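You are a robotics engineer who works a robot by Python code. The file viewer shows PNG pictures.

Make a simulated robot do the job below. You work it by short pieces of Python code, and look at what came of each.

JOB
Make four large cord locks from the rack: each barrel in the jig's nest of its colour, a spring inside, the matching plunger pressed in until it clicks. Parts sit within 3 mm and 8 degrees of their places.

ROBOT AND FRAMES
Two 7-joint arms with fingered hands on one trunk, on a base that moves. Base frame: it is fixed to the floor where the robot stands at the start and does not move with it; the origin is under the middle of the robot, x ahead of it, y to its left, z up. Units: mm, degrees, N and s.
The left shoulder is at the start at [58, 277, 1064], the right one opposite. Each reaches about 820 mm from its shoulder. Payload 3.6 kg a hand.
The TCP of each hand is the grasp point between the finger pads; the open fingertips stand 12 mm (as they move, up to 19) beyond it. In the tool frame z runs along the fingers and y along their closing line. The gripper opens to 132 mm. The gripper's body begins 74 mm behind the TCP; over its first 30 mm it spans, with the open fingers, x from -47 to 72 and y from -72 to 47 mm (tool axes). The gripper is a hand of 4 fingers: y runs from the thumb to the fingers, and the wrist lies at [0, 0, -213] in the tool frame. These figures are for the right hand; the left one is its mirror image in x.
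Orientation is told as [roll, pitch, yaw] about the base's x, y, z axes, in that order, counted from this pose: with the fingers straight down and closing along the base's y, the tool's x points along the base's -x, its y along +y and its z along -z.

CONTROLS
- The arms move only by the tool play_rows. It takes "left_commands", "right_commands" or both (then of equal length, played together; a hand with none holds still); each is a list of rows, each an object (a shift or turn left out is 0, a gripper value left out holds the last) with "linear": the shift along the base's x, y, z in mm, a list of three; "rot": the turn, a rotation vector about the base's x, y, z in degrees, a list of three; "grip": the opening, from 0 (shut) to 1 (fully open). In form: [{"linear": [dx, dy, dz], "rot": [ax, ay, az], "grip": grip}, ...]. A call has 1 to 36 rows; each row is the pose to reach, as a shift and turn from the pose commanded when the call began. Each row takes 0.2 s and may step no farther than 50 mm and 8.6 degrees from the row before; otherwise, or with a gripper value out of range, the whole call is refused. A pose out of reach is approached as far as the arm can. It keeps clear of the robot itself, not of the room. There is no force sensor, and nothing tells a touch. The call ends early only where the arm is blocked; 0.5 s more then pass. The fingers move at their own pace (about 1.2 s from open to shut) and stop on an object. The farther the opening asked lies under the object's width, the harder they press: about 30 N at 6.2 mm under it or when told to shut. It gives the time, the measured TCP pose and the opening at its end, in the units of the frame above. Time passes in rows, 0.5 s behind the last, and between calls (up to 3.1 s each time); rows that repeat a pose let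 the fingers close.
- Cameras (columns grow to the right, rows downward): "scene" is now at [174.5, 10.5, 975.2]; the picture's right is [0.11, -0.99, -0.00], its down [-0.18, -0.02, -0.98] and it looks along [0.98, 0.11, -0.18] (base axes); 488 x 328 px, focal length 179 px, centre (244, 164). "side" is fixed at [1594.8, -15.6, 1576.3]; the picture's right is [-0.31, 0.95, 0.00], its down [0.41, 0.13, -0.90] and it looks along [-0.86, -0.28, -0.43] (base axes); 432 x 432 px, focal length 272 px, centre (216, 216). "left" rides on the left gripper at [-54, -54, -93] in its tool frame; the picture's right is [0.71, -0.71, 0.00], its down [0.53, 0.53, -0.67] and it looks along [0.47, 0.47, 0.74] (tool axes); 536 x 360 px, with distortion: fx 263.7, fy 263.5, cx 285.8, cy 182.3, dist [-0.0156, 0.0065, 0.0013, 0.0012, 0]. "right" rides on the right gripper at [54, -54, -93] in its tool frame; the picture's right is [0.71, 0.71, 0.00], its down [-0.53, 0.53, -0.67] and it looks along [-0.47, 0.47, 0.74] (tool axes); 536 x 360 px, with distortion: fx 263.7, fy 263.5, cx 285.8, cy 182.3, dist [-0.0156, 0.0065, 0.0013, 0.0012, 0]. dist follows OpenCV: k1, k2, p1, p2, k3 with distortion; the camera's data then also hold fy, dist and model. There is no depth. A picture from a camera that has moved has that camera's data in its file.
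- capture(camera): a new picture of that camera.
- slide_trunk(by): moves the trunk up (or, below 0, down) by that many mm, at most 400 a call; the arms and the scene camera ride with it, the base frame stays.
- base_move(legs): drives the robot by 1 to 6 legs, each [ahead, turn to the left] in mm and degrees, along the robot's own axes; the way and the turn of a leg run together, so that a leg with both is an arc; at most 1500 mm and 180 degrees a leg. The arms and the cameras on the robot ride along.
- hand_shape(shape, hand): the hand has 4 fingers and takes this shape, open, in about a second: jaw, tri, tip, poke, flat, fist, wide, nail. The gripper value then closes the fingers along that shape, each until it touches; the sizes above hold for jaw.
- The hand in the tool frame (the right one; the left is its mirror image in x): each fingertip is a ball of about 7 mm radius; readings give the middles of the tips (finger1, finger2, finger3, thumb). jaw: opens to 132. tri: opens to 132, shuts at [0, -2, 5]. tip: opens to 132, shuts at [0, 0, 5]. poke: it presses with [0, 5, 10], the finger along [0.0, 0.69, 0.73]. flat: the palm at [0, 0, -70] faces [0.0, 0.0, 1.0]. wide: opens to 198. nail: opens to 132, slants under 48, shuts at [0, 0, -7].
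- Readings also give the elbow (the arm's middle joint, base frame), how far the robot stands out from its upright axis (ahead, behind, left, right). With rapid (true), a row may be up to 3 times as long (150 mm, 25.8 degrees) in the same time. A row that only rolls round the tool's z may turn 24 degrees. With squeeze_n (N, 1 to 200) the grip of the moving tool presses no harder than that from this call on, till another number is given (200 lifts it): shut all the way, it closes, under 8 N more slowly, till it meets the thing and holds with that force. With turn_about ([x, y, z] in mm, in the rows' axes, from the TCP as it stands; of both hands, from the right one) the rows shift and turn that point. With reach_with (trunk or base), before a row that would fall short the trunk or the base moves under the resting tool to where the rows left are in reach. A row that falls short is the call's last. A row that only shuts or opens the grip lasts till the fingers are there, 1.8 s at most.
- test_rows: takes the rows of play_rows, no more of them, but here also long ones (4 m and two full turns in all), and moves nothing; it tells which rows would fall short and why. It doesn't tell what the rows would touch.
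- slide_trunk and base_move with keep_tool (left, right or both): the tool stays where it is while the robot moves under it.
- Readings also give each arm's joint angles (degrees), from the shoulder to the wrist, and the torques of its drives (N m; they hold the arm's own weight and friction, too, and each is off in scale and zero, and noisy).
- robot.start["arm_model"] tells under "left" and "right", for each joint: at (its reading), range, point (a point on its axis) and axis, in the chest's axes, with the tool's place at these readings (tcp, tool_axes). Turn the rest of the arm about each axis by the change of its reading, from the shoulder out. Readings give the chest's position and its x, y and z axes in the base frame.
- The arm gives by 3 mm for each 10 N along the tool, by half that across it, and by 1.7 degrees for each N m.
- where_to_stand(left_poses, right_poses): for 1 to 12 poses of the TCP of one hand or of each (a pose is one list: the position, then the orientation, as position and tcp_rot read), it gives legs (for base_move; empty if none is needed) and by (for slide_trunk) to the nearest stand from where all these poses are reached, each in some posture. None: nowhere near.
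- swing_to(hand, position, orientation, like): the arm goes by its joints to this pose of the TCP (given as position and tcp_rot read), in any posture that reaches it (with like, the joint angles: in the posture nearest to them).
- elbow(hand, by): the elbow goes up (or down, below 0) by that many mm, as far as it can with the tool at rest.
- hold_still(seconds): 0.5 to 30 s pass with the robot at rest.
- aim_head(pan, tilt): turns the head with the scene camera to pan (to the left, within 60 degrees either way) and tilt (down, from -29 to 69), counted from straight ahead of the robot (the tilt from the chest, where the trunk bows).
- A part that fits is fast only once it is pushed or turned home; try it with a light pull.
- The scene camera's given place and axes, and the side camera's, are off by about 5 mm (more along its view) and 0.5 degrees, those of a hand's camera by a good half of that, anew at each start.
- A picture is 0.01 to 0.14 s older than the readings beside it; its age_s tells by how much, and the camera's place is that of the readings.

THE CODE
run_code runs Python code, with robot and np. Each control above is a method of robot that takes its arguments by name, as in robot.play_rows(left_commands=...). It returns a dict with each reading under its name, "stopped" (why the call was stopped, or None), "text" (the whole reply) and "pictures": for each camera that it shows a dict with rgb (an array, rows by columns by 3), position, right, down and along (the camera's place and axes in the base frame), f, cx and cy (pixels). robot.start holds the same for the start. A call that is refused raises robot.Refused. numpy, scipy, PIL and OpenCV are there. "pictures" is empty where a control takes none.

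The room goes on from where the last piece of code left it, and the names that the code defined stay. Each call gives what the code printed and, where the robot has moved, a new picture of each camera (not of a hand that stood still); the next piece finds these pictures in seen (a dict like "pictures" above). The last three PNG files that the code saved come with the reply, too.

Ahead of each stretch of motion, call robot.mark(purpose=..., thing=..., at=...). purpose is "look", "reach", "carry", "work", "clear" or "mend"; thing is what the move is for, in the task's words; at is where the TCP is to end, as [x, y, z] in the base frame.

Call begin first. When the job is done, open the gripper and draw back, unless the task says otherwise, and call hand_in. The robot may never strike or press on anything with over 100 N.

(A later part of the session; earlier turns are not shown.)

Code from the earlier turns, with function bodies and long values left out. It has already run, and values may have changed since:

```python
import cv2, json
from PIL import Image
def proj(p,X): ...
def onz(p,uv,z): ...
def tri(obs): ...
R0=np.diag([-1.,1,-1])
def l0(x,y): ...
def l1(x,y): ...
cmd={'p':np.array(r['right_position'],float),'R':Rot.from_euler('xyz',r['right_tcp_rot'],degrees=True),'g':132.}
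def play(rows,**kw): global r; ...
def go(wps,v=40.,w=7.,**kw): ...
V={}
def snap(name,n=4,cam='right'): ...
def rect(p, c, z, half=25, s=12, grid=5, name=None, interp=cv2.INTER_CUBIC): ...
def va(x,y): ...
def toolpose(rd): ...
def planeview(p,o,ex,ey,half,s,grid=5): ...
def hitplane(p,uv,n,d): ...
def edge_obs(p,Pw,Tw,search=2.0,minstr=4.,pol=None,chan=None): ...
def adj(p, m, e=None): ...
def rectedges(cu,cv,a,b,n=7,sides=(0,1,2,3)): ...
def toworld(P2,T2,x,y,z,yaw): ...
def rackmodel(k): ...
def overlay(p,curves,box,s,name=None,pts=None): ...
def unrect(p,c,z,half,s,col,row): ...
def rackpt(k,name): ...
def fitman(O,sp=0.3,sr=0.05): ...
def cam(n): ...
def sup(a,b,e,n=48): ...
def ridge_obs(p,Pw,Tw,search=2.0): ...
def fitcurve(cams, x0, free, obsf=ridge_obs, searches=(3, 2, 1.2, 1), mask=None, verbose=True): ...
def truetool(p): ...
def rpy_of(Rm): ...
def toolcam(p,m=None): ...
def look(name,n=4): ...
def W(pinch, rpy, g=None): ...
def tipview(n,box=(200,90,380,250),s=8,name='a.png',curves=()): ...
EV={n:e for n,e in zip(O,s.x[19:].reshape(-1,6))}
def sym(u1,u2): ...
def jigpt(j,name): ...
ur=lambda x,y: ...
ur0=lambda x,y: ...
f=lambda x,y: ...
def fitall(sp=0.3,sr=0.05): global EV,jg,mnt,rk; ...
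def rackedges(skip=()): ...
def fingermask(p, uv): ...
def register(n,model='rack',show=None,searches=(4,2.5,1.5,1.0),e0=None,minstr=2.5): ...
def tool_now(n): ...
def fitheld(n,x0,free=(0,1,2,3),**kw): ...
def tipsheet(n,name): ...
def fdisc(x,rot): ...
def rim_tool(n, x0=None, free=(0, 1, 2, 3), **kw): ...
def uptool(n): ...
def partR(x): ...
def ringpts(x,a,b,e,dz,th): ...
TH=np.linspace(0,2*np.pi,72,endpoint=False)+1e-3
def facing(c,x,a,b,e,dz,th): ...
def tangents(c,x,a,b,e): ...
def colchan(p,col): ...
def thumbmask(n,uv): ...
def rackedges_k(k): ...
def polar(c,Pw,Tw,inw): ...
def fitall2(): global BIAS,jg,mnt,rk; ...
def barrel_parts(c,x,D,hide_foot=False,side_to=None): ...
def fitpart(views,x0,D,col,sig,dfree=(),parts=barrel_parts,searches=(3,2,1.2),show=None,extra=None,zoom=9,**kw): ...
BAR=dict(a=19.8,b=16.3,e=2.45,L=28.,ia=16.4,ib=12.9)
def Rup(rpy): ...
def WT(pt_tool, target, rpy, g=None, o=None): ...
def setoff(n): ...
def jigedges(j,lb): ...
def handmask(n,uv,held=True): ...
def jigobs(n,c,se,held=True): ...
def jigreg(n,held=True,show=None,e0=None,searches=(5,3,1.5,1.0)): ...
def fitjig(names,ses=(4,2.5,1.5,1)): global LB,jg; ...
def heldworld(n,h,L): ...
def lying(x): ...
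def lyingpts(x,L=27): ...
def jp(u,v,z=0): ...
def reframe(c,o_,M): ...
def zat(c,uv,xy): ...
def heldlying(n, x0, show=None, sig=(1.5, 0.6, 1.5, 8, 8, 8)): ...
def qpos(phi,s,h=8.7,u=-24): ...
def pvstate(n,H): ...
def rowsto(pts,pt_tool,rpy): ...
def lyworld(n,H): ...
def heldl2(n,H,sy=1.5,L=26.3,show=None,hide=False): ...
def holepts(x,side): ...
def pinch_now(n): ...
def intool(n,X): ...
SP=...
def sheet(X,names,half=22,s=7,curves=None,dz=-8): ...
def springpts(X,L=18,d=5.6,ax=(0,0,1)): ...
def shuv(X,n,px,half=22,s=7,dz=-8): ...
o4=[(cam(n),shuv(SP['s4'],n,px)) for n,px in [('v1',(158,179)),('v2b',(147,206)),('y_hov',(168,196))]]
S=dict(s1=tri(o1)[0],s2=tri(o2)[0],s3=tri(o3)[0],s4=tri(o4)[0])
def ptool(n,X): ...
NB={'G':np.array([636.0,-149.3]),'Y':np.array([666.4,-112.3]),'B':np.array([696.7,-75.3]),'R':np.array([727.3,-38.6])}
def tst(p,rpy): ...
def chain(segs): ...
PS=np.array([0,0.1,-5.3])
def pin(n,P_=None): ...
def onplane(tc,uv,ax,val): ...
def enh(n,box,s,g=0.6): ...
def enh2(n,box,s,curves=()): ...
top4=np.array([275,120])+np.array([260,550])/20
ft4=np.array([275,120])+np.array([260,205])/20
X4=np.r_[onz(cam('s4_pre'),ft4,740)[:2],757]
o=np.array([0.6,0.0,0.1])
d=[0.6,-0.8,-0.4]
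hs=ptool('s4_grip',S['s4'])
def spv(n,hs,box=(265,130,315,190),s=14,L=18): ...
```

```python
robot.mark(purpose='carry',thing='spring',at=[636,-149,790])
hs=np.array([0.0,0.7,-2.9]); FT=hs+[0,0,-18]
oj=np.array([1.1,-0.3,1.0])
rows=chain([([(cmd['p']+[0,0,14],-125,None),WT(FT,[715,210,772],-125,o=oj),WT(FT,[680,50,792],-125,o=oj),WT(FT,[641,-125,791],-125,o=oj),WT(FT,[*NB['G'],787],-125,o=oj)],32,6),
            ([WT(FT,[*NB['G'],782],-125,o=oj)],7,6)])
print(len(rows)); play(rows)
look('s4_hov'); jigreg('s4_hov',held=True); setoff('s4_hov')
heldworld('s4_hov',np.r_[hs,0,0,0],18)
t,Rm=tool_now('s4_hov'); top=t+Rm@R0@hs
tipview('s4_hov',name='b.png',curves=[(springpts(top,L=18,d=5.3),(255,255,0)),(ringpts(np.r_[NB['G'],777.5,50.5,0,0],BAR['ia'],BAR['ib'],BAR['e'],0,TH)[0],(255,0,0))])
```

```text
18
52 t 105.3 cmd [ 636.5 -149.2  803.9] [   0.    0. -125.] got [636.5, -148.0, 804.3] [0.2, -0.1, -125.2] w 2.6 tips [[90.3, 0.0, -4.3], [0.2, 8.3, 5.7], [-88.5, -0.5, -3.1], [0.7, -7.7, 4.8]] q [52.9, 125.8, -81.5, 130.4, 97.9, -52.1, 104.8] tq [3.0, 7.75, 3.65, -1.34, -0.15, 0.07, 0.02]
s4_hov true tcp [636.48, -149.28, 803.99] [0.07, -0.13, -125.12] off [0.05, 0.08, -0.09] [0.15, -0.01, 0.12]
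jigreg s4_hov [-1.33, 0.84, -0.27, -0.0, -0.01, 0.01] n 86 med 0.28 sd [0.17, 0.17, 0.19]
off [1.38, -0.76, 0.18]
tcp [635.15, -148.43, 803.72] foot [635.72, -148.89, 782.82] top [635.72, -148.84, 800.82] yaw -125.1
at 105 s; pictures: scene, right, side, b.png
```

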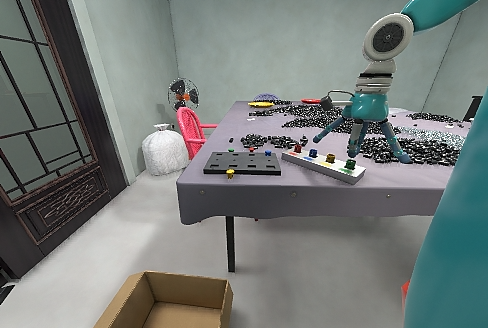

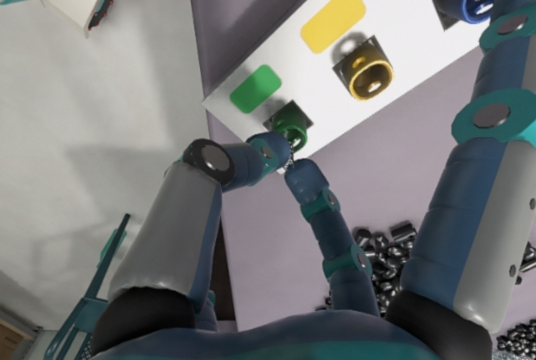

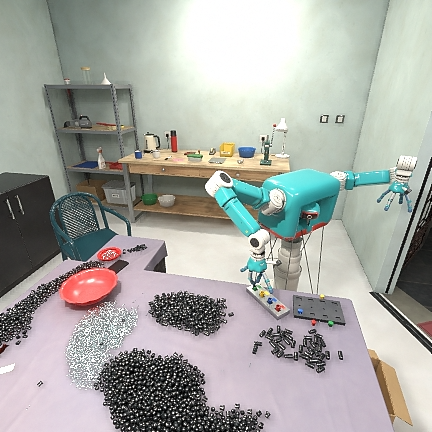

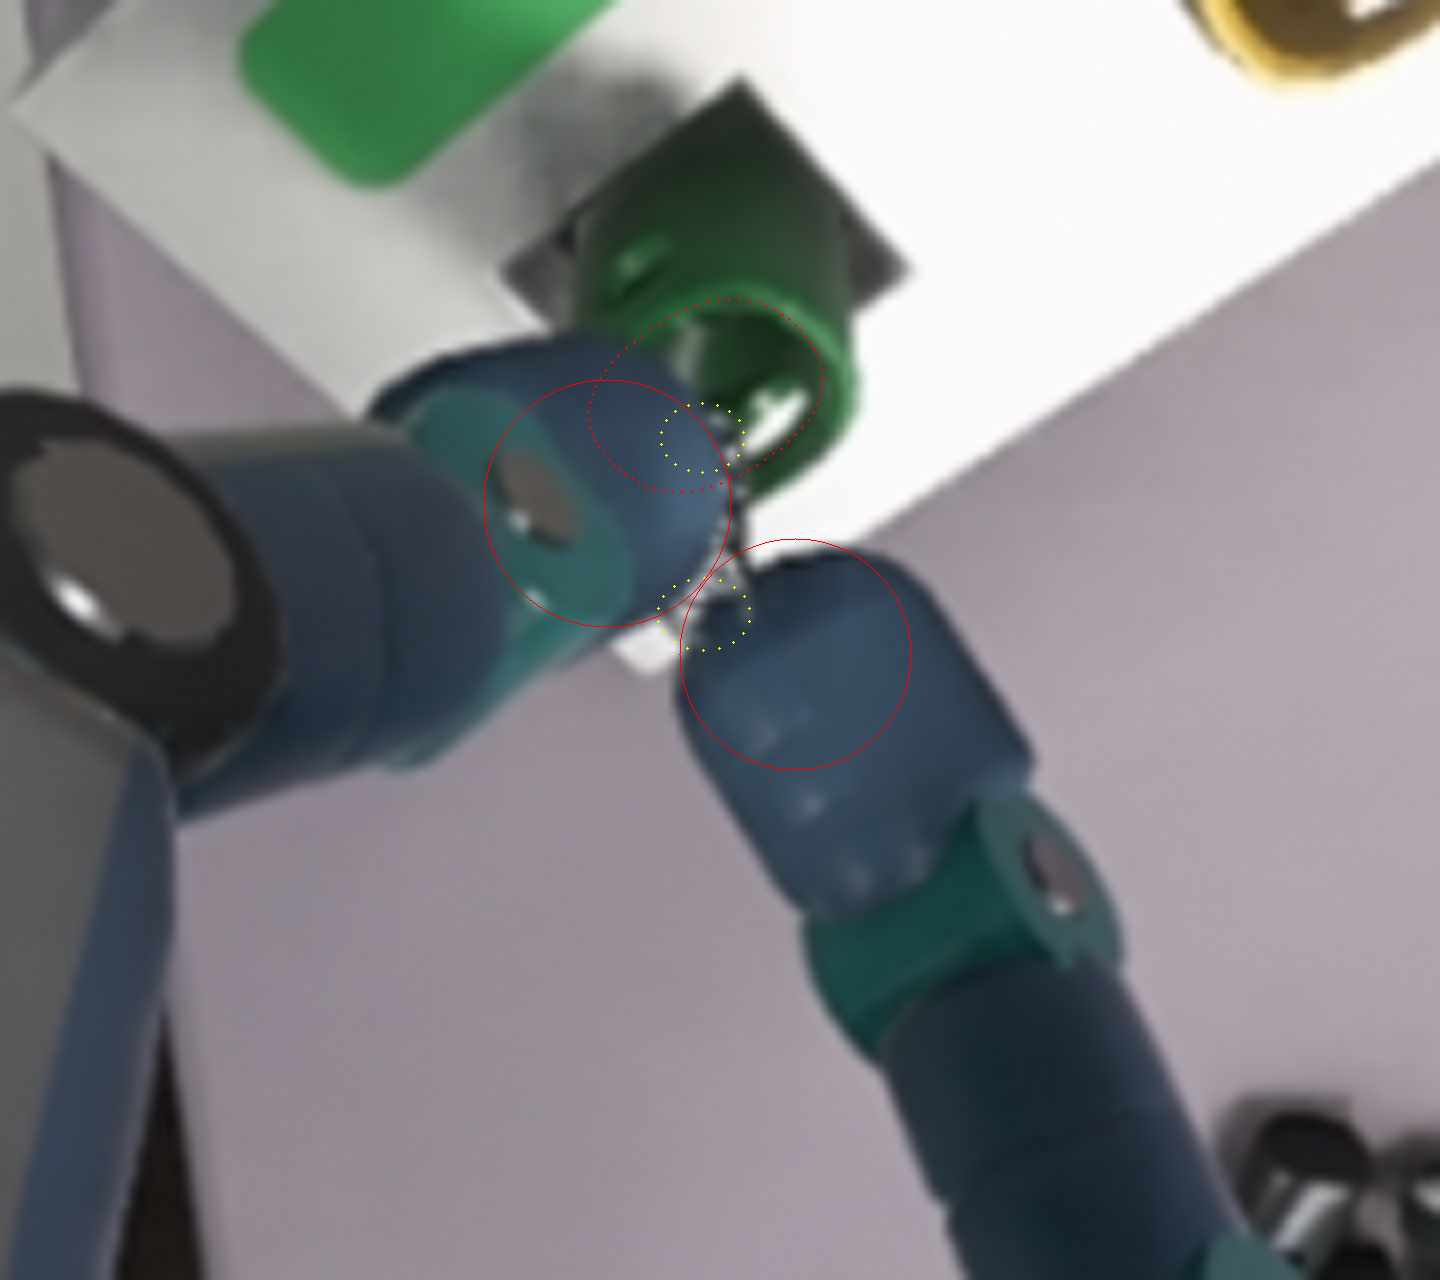

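```python
oj=np.array([1.4,-0.8,0.5]); tg=NB['G']+[0.1,-0.3]
rows=[{'linear':(WT(FT,[*tg,z],-125,o=oj)[0]-cmd['p']).tolist()} for z in (780.5,776,772,770.4)]
play(rows)
look('s4_in'); jigreg('s4_in',held=True); setoff('s4_in')
ft,top=heldworld('s4_in',np.r_[hs,0,0,0],18)
if np.linalg.norm(ft[:2]-tg)<0.9:
    robot.mark(purpose='clear',thing='spring',at=[636,-149,791])
    play([{'grip':14/132}])
    look('s4_rel'); jigreg('s4_rel',held=True)
    tipview('s4_rel',name='b.png',curves=[(springpts(np.r_[NB['G'],771.3],L=18,d=5.3),(255,255,0))])
```

```text
53 t 106.6 cmd [ 636.9 -150.   791.8] [   0.    0. -125.] got [638.5, -150.8, 793.6] [0.2, -0.1, -125.2] w 2.0 tips [[90.3, 0.0, -4.3], [0.2, 8.3, 5.7], [-88.5, -0.5, -3.1], [-0.1, -6.9, 5.4]] q [51.8, 124.6, -82.6, 129.8, 96.3, -50.3, 105.4] tq [4.33, 7.81, 4.05, -1.64, -0.02, -0.11, 0.0]
s4_in true tcp [635.88, -152.76, 791.98] [0.06, -0.13, -125.11] off [1.05, 2.76, -0.18] [0.14, -0.03, 0.11]
jigreg s4_in [0.02, 2.22, -0.17, -0.0, -0.04, 0.0] n 79 med 0.23 sd [0.16, 0.15, 0.18]
off [1.03, 0.54, -0.01]
tcp [635.9, -150.54, 791.81] foot [636.46, -150.99, 770.91] top [636.47, -150.95, 788.91] yaw -125.1
at 107 s; pictures: scene, right, side
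```

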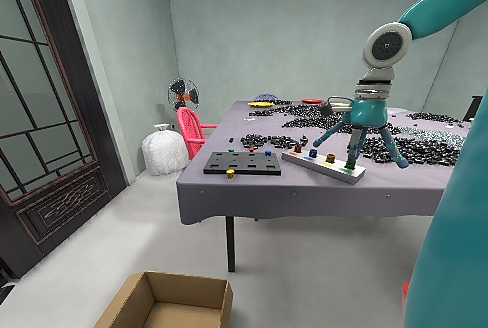

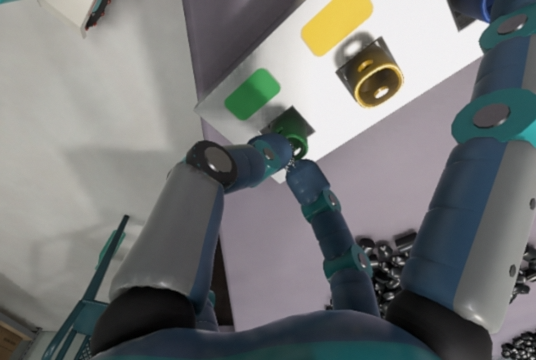

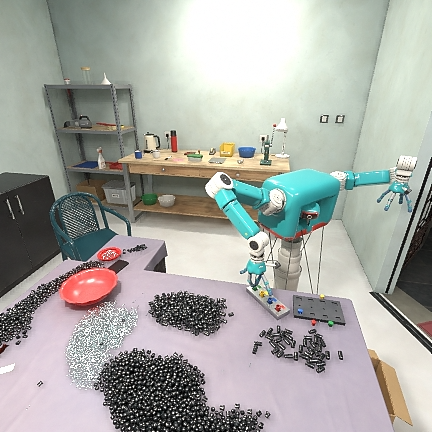

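```python
robot.mark(purpose='clear',thing='spring',at=[636,-149,791])
d=[-0.4,1.4,-0.3]
play([{'linear':d},{'linear':d},{'linear':d,'grip':14/132}])
look('s4_rel'); jigreg('s4_rel',held=True); setoff('s4_rel')
tipview('s4_rel',name='b.png',curves=[(springpts(np.r_[NB['G'],771.3],L=18,d=5.3),(255,255,0))])
```

```text
54 t 108.3 cmd [ 636.5 -148.6  791.5] [   0.    0. -125.] got [635.4, -148.9, 793.6] [0.2, -0.1, -125.2] w 14.0 tips [[95.6, -0.1, -7.7], [0.2, 14.3, 5.1], [-94.6, -0.5, -6.8], [0.0, -13.0, 5.0]] q [51.9, 124.3, -82.3, 130.0, 96.1, -50.5, 105.9] tq [3.69, 8.57, 3.67, -1.5, -0.07, 0.0, -0.03]
s4_rel true tcp [636.49, -147.6, 793.1] [0.12, -0.09, -125.26] off [0.04, -1.0, -1.6] [0.14, 0.04, 0.26]
jigreg s4_rel [-1.61, -0.57, -0.88, -0.02, -0.02, 0.03] n 78 med 0.17 sd [0.16, 0.15, 0.19]
off [1.65, -0.43, -0.72]
at 108 s; pictures: scene, right, side, b.png
```

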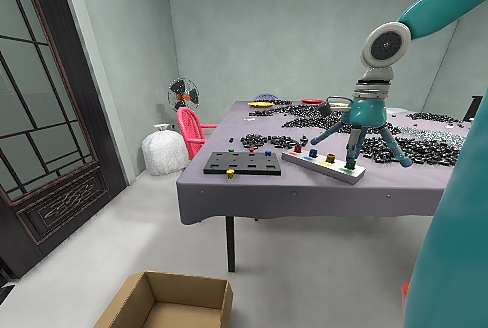

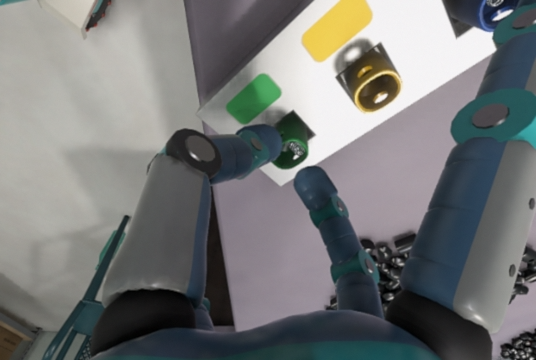

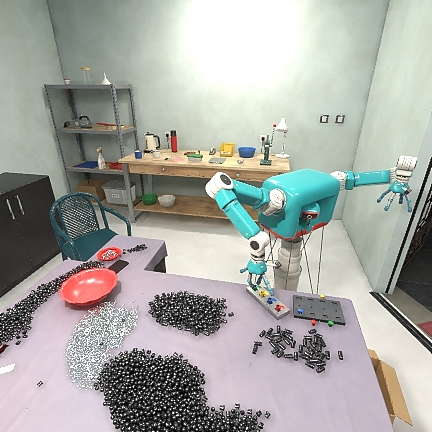

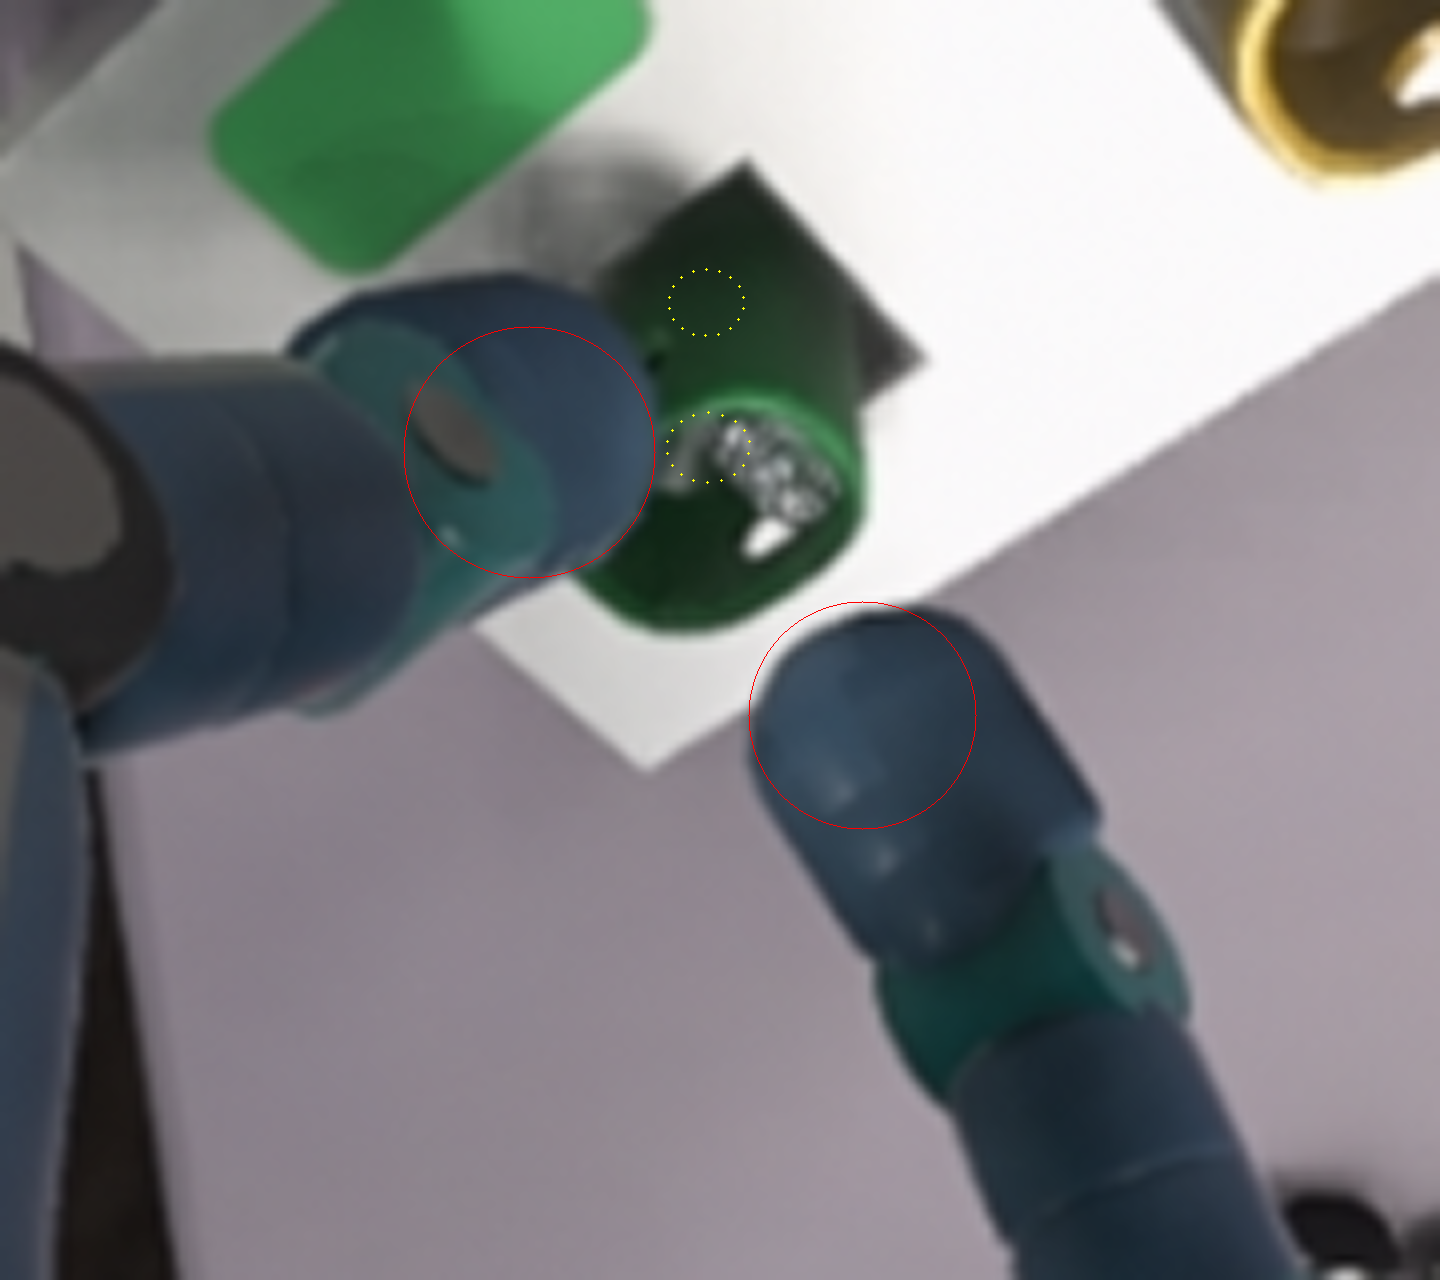

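```python
snap('s4_rel_b',16); EV['s4_rel_b']=EV['s4_rel']
im=V['s4_rel_b']['rgb'][125:175,272:315].astype(float); im=(im/255)**0.6*255
a=cv2.resize(im.astype(np.uint8),None,fx=20,fy=20,interpolation=cv2.INTER_CUBIC)
xg=np.r_[NB['G'],777.5,50.5,0,0]
b=overlay(cam('s4_rel_b'),[(ringpts(xg,BAR['ia'],BAR['ib'],BAR['e'],0,TH)[0],(255,0,0)),(ringpts(xg,BAR['ia'],BAR['ib'],BAR['e'],-5,TH)[0],(255,255,0))],(272,125,315,175),20)
Image.fromarray(np.hstack([a,b])).save('a.png')
# interior of the barrel from earlier views
for n in ['pv0','pv1','pv2','pv3','y2_hov','y2_in','y2_rel']:
    print(n,np.round(proj(cam(n),np.r_[NB['G'],778])[0]),np.round(proj(cam(n),np.r_[NB['Y'],778])[0]),np.round(cam(n)['position']))
```

```text
pv0 [264.  13.] [357. 116.] [ 626. -148.  872.]
pv1 [276.  12.] [370. 121.] [ 627. -152.  865.]
pv2 [271.  12.] [373. 127.] [ 628. -150.  859.]
pv3 [266.  33.] [368. 143.] [ 623. -149.  856.]
y2_hov [202.  92.] [289. 163.] [ 604. -131.  883.]
y2_in [206. 100.] [297. 175.] [ 610. -140.  875.]
y2_rel [204.  99.] [296. 175.] [ 610. -139.  874.]
at 108 s; pictures: a.png
```

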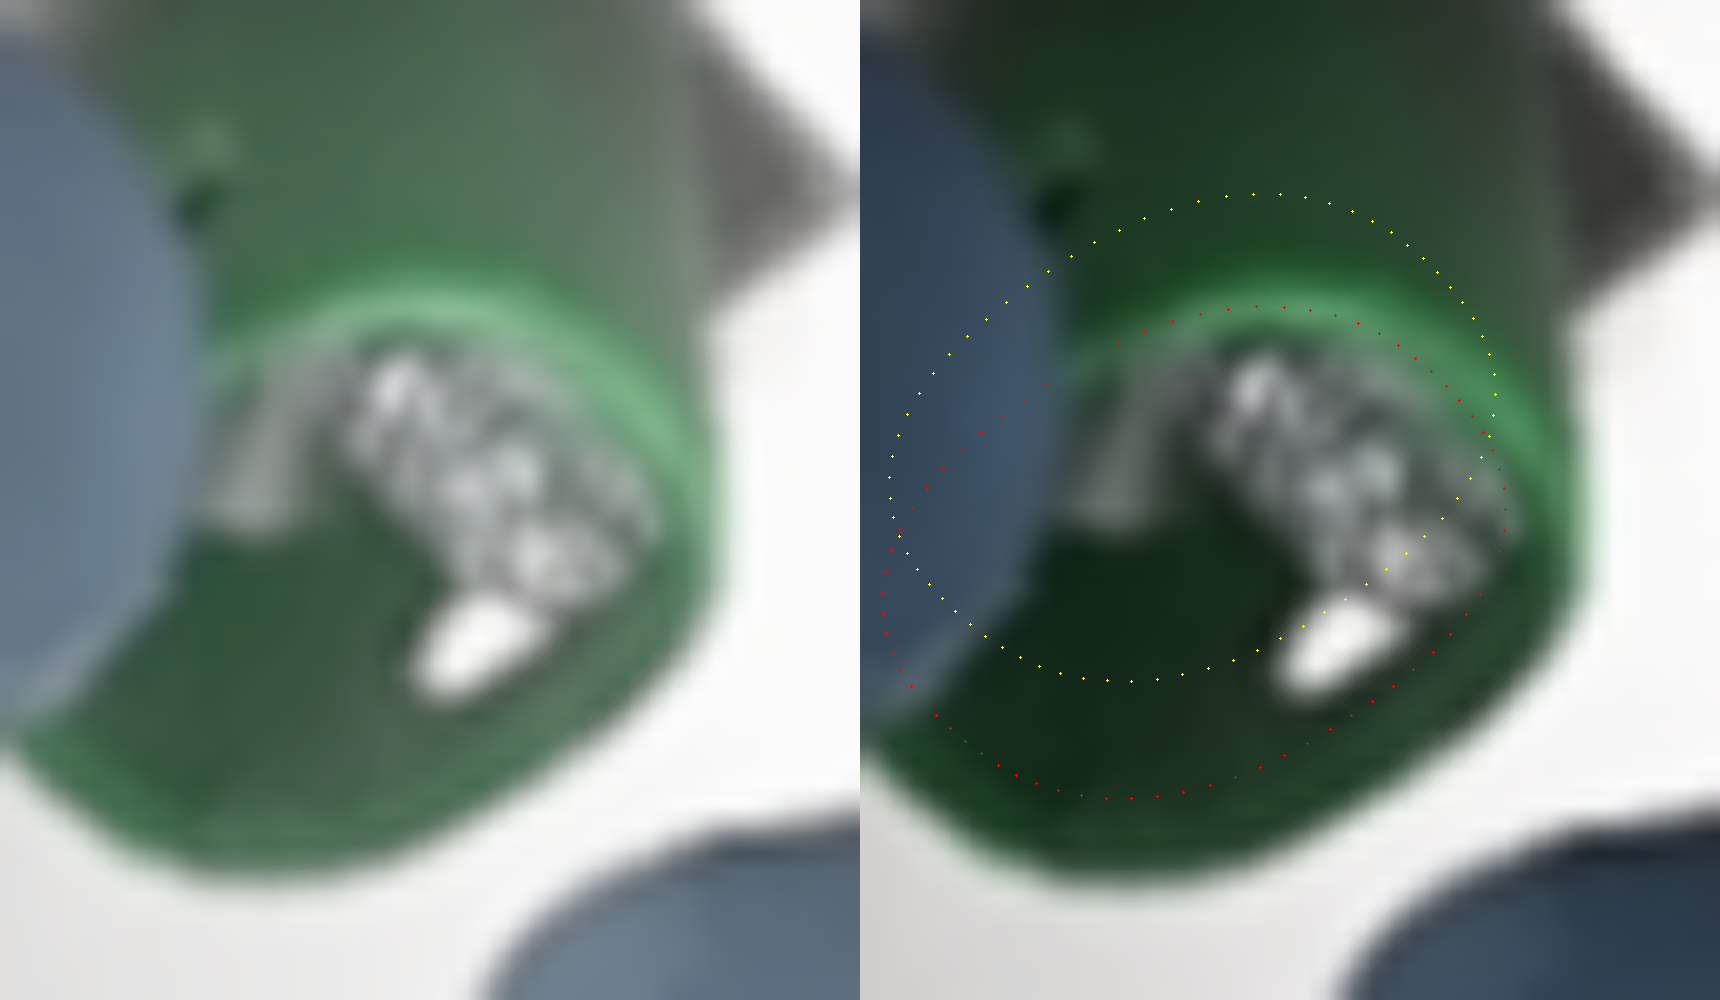

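```python
Rj=Rup(50.5)
def tob(X,k='G'): return np.round(Rj.T@(np.array(X)-np.r_[NB[k],0]),1)
c=cam('s4_rel_b')
for z in (771,773,774,775,776,777): print(z,tob(onz(c,np.array([272,125])+np.array([560,555])/20,z)))
for z in (760,763,766,769): print(z,tob(onz(c,np.array([272,125])+np.array([420,385])/20,z)))
ims=[]
for n,k in [('pv3','G'),('pv2','G'),('y2_hov','G'),('y2_rel','G'),('s4_rel','Y'),('s2_rel','R')]:
    c=cam(n); u=proj(c,np.r_[NB[k],770])[0].astype(int); pad=cv2.copyMakeBorder(c['rgb'],60,60,60,60,cv2.BORDER_CONSTANT)
    im=pad[u[1]+60-32:u[1]+60+32,u[0]+60-32:u[0]+60+32].astype(float); im=(im/255)**0.5*255
    ims.append(cv2.resize(im.astype(np.uint8),None,fx=8,fy=8,interpolation=cv2.INTER_CUBIC))
Image.fromarray(np.vstack([np.hstack(ims[:3]),np.hstack(ims[3:])])).save('a.png')
```

```text
771 [  1.7  -7.3 771. ]
773 [  2.6  -6.1 773. ]
774 [  3.   -5.5 774. ]
775 [  3.4  -4.9 775. ]
776 [  3.8  -4.4 776. ]
777 [  4.2  -3.8 777. ]
760 [ -2.2  -6.6 760. ]
763 [ -1.   -5.1 763. ]
766 [  0.3  -3.5 766. ]
769 [  1.5  -1.9 769. ]
at 108 s; pictures: a.png
```

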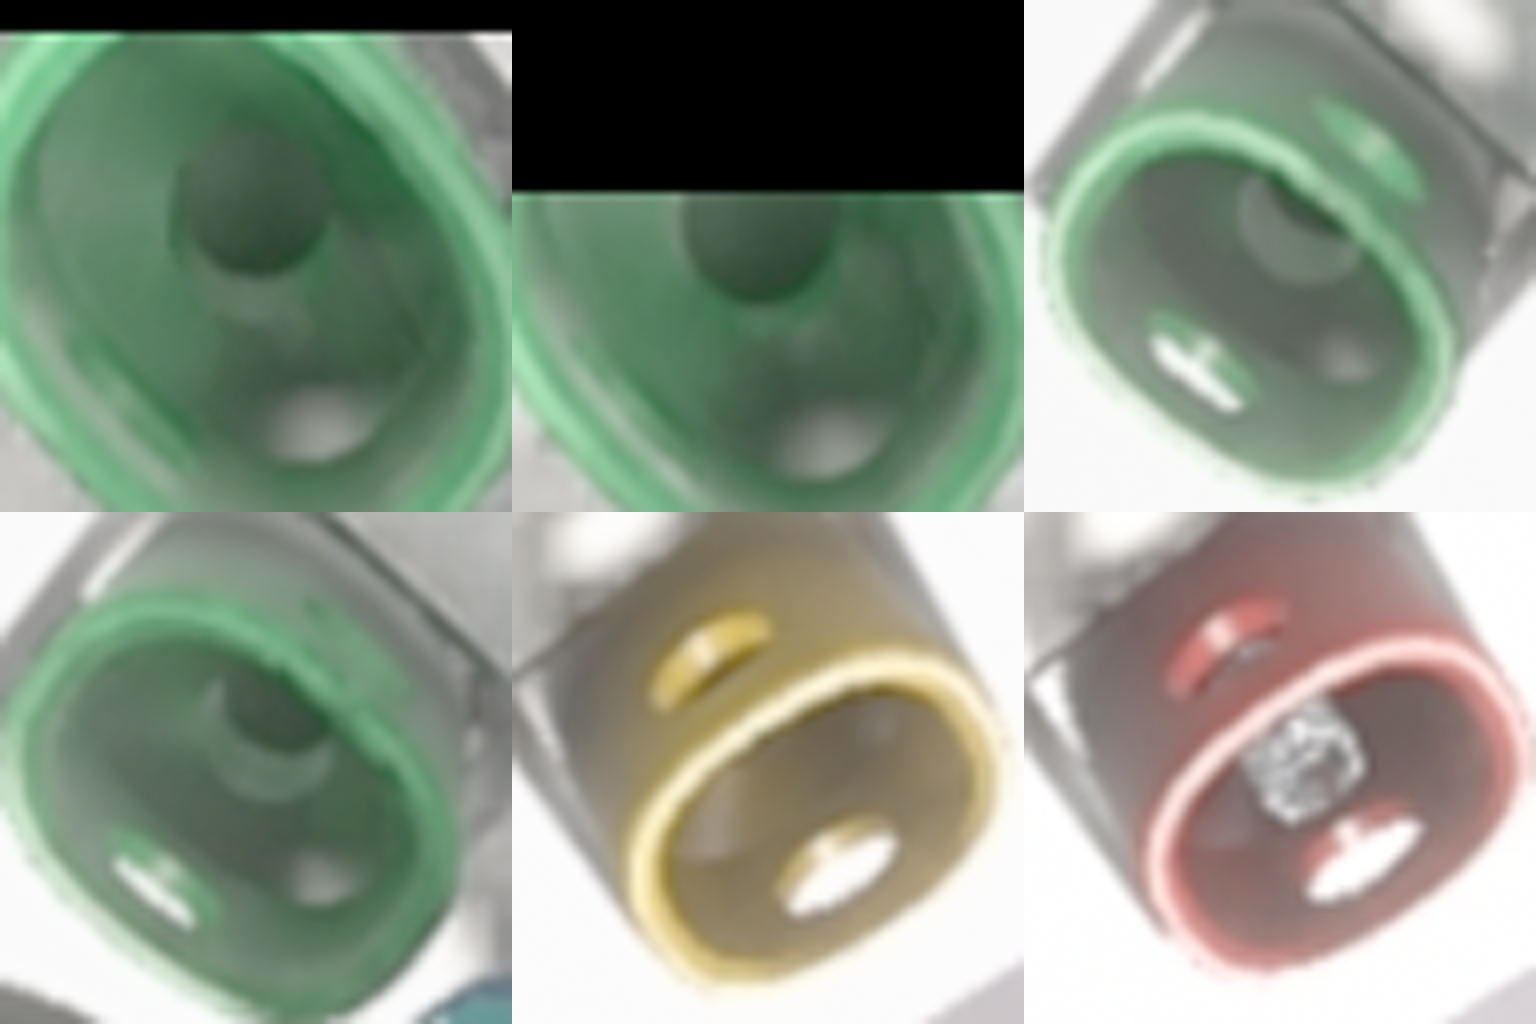

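```python
F2=np.array([-0.2,14.1,-12.1])   # bottom of finger 2 at this opening
def bp(u,v,z,k='G',c=(0.2,-0.5)): return np.r_[NB[k]+c,0]+Rj@np.array([u,v,z])
og=np.array([1.2,-0.2,-0.1])
robot.mark(purpose='mend',thing='spring in the green barrel',at=WT(F2,bp(3,-1.4,777.8),-125,o=[0,0,0])[0].round(1).tolist())
go([WT(F2,bp(10,-10,780.3),-125,o=og),WT(F2,bp(14.5,-6.7,779.3),-125,o=og),WT(F2,bp(13.2,-6.1,777.9),-125,o=og)],v=6)
look('m0',8); jigreg('m0',held=True); setoff('m0')
print(tob(pin('m0',F2)-[0.2,-0.5,0]))
def mouth(n,k='G',half=26,s=18,curves=()):
    c=cam(n); u=proj(c,np.r_[NB[k],775])[0].astype(int); p=dict(c); p['rgb']=((c['rgb']/255.)**0.6*255).astype(np.uint8)
    return overlay(p,list(curves),(u[0]-half,u[1]-half,u[0]+half,u[1]+half),s)
Image.fromarray(mouth('m0')).save('a.png')
```

```text
55 t 109.6 cmd [ 638.8 -135.8  789.9] [   0.    0. -125.] got [639.4, -135.2, 792.0] [0.2, -0.1, -125.2] w 14.0 tips [[96.6, -0.4, -9.2], [0.2, 14.3, 5.1], [-96.0, -0.1, -9.3], [0.0, -13.0, 5.0]] q [52.2, 121.8, -80.7, 129.1, 95.5, -52.1, 108.2] tq [3.76, 8.84, 3.75, -1.12, -0.15, 0.08, 0.02]
m0 true tcp [638.07, -135.49, 790.97] [0.14, -0.15, -125.26] off [0.77, -0.28, -1.07] [0.2, 0.03, 0.26]
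jigreg m0 [0.6, 0.95, -1.09, -0.07, -0.0, 0.01] n 86 med 0.26 sd [0.15, 0.14, 0.15]
off [0.16, -1.22, 0.02]
[ 14.6  -6.3 777.8]
at 110 s; pictures: scene, right, side, a.png
```

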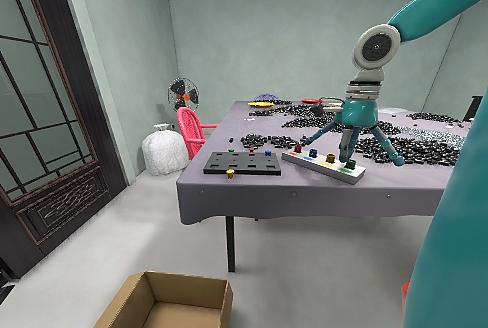

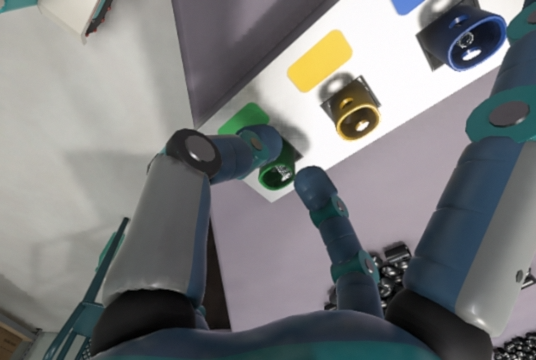

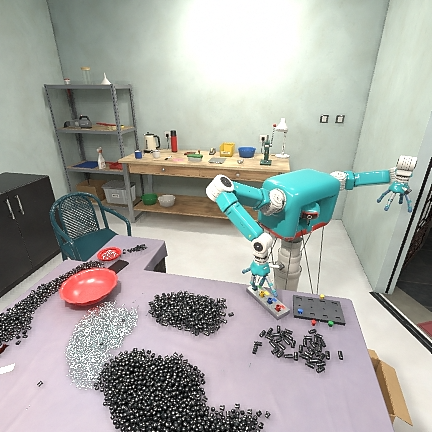

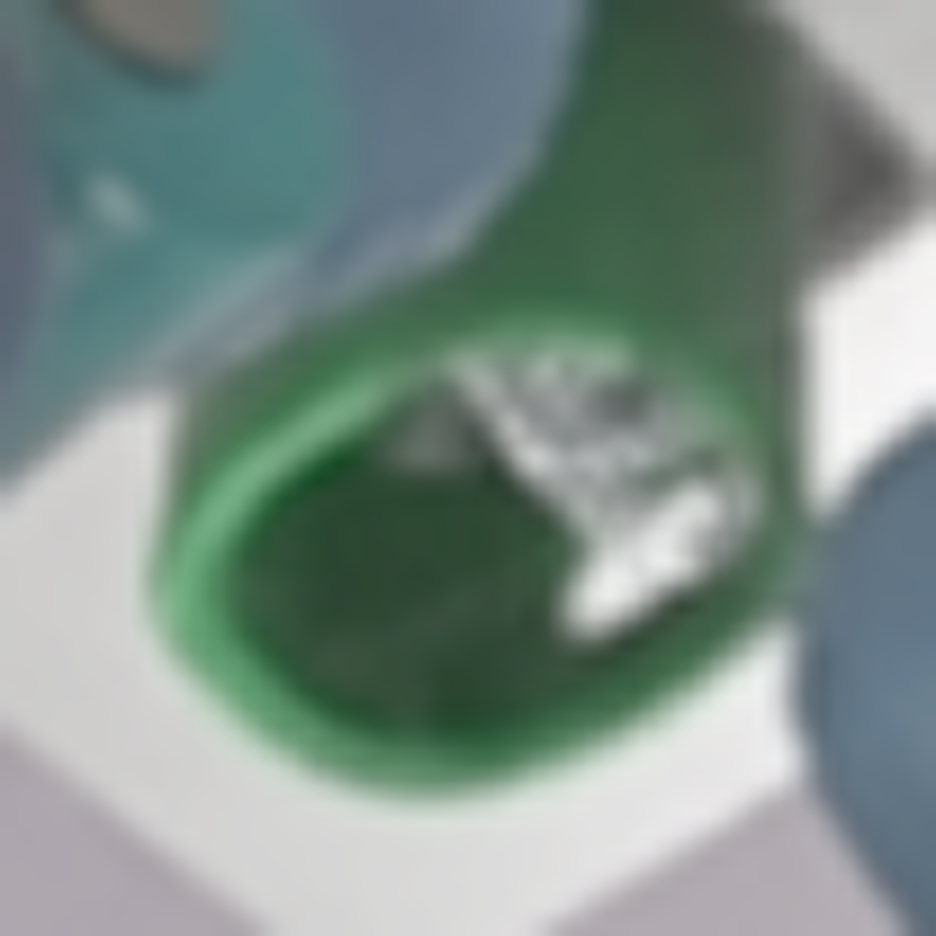

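```python
def notfing(n):
    tc=toolcam(V[n]); ts=[np.array(V[n]['read']['right_fingertips'][i]) for i in (1,3)]
    def mk(uv):
        return thumbmask(n,uv)&(np.linalg.norm(uv-proj(tc,ts[0])[0],axis=1)>17)
    return mk
xG,_=fitpart([(cam('m0'),notfing('m0')),(cam('s4_rel_b'),notfing('s4_rel_b')),(cam('y2_rel'),None),(cam('y2_hov'),None)],np.r_[NB['G'],778,50.5,0,0],BAR,'G',[1,1,1,3,1,1],hide_foot=True,side_to=12,show='b.png',zoom=5)
c=cam('m0'); u=proj(c,np.r_[NB['G'],775])[0].astype(int)
o_m=(c,u-26+np.array([672,508])/18); o_r=(cam('s4_rel_b'),np.array([272,125])+np.array([562,545])/20)
X,res=tri([o_m,o_r]); print(X,res,partR(xG).T@(X-xG[:3]))
for z in (775,776,777,778,779): print(z,np.round(partR(xG).T@(onz(*o_m,z)-xG[:3]),1),np.round(partR(xG).T@(onz(*o_r,z)-xG[:3]),1))
```

```text
pose [636.19, -149.58, 778.24, 48.99, -2.19, 0.47] {} n [56, 48, 64, 75] cost 62.7 sd [0.04, 0.04, 0.08, 0.76, 0.36, 0.47]
[ 641.6 -148.7  776. ] [array([0.3, 0.2]), array([-0.3, -0.2])] [ 4.3 -3.5 -2.1]
775 [ 3.7 -4.  -3.2] [ 3.9 -4.3 -3.2]
776 [ 4.2 -3.3 -2.2] [ 4.3 -3.7 -2.2]
777 [ 4.7 -2.7 -1.1] [ 4.7 -3.1 -1.1]
778 [ 5.2 -2.1 -0.1] [ 5.  -2.5 -0.1]
779 [ 5.7 -1.4  0.9] [ 5.4 -2.   0.9]
at 110 s; pictures: b.png
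```

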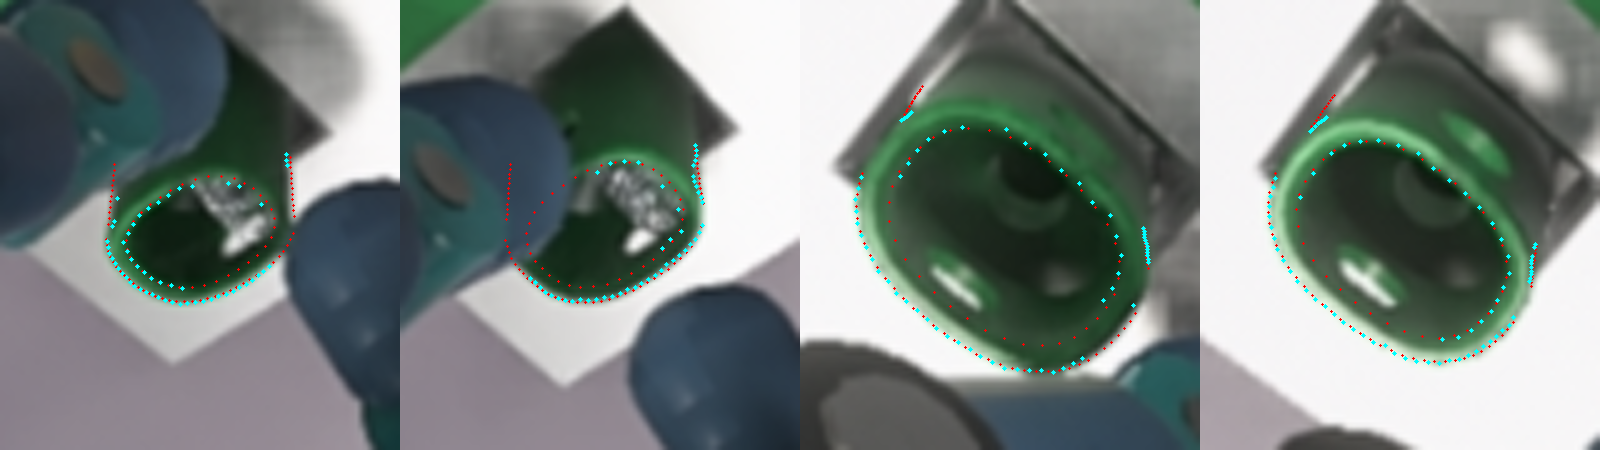

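```python
og=np.array([1.3,-0.1,-0.1]); cG=xG[:2]-NB['G']
pts=[(11.5,-6.3,-0.2),(9,-5.6,-0.3),(7.3,-4.5,-0.6),(5.8,-3.6,-1.1),(4.5,-2.8,-1.6),(3.4,-2.1,-2.0)]
play([{'linear':(WT(F2,bp(u,v,778.2+z,c=cG),-125,o=og)[0]-cmd['p']).tolist()} for u,v,z in pts])
look('m1',8); jigreg('m1',held=True); setoff('m1')
print(tob(pin('m1',F2)-np.r_[cG,778.2]))
Image.fromarray(mouth('m1')).save('a.png')
```

```text
56 t 111.3 cmd [ 629.6 -140.5  788.2] [   0.    0. -125.] got [632.2, -139.7, 791.8] [0.3, 0.1, -125.0] w 14.2 tips [[96.6, -0.4, -9.2], [0.7, 15.4, 5.8], [-96.0, -0.1, -9.3], [0.0, -13.0, 5.0]] q [51.5, 123.3, -81.2, 131.1, 94.3, -50.8, 108.8] tq [0.0, 5.71, 1.34, 1.34, 0.78, -0.85, 0.0]
m1 true tcp [631.65, -139.57, 791.7] [0.32, 0.1, -125.02] off [-2.04, -0.9, -3.5] [0.1, 0.32, 0.02]
jigreg m1 [-0.32, -0.17, -1.64, -0.07, -0.01, -0.01] n 83 med 0.3 sd [0.15, 0.15, 0.18]
off [-1.72, -0.73, -1.86]
[ 5.8 -4.1 -0.2]
at 111 s; pictures: scene, right, side, a.png
```

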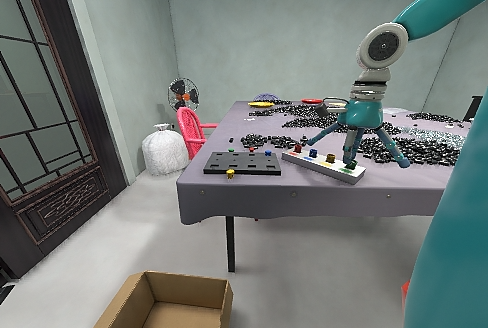

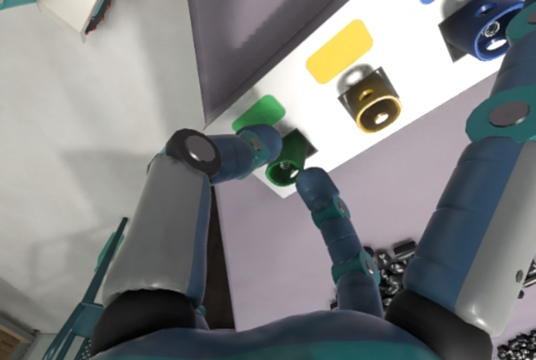

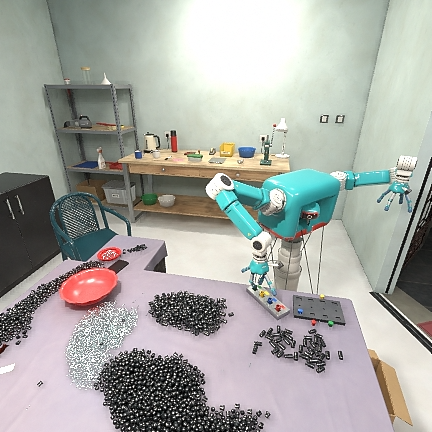

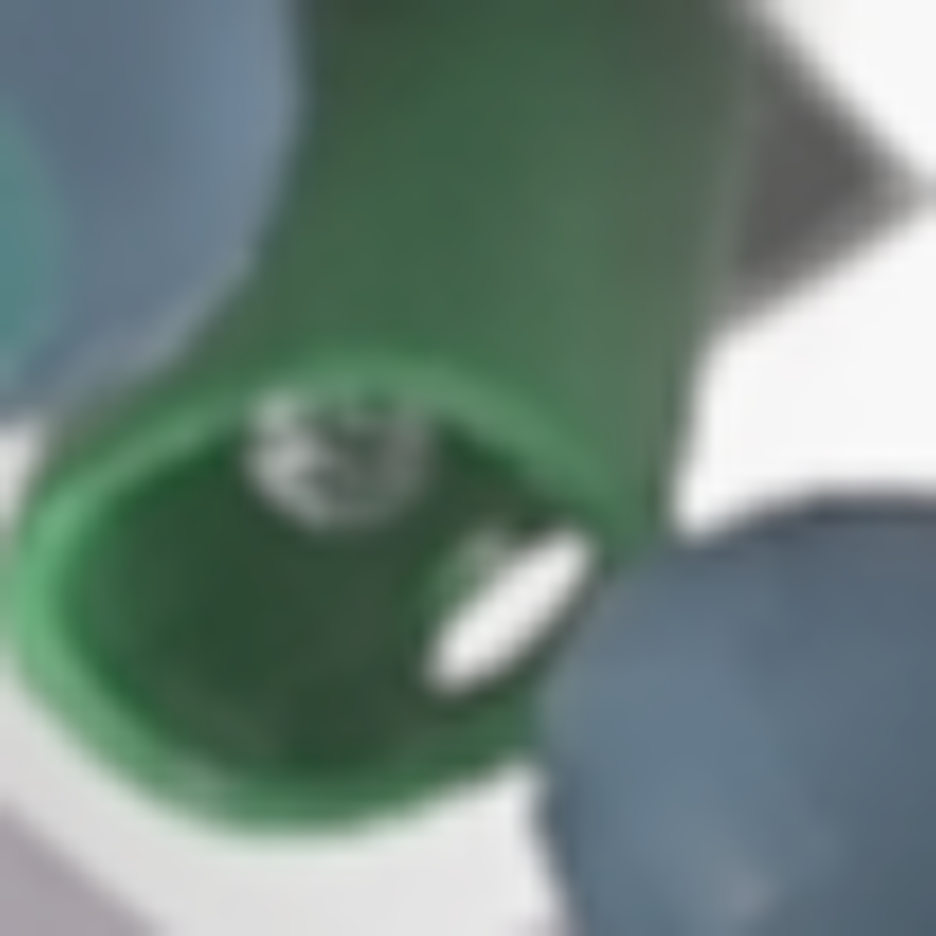

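```python
robot.mark(purpose='clear',thing='green barrel',at=[638,-136,798])
pts=[(5.6,-3.6,-0.9),(8,-4.7,-0.1),(10.3,-5.6,0.6),(11.8,-6.1,2.0),(12.5,-6.3,5),(12.8,-6.3,8)]
play([{'linear':(WT(F2,bp(u,v,778.2+z,c=cG),-125,o=og)[0]-cmd['p']).tolist()} for u,v,z in pts])
look('m2',8); jigreg('m2',held=True,show='b.png'); setoff('m2')
Image.fromarray(mouth('m2',curves=[(ringpts(xG,BAR['ia'],BAR['ib'],BAR['e'],0,TH)[0],(255,0,0)),(springpts(np.r_[xG[:2],771.3],L=0,d=5.3),(255,255,0))])).save('a.png')
```

```text
57 t 113.0 cmd [ 638.8 -135.9  798.2] [   0.    0. -125.] got [638.6, -137.0, 800.2] [0.0, -0.2, -125.0] w 13.8 tips [[96.6, -0.4, -9.2], [-0.4, 13.3, 4.9], [-96.0, -0.1, -9.3], [0.0, -13.0, 5.0]] q [52.4, 123.1, -79.9, 129.4, 97.1, -52.9, 106.8] tq [4.03, 8.33, 3.85, -1.45, -0.07, -0.01, -0.02]
m2 true tcp [639.64, -137.26, 799.08] [-0.02, -0.21, -125.01] off [-0.81, 1.38, -0.88] [0.16, -0.13, 0.01]
jigreg m2 [-1.84, 0.65, -0.95, -0.06, -0.01, -0.01] n 87 med 0.29 sd [0.17, 0.16, 0.18]
off [1.03, 0.72, 0.08]
at 113 s; pictures: scene, right, side, b.png, a.png
```

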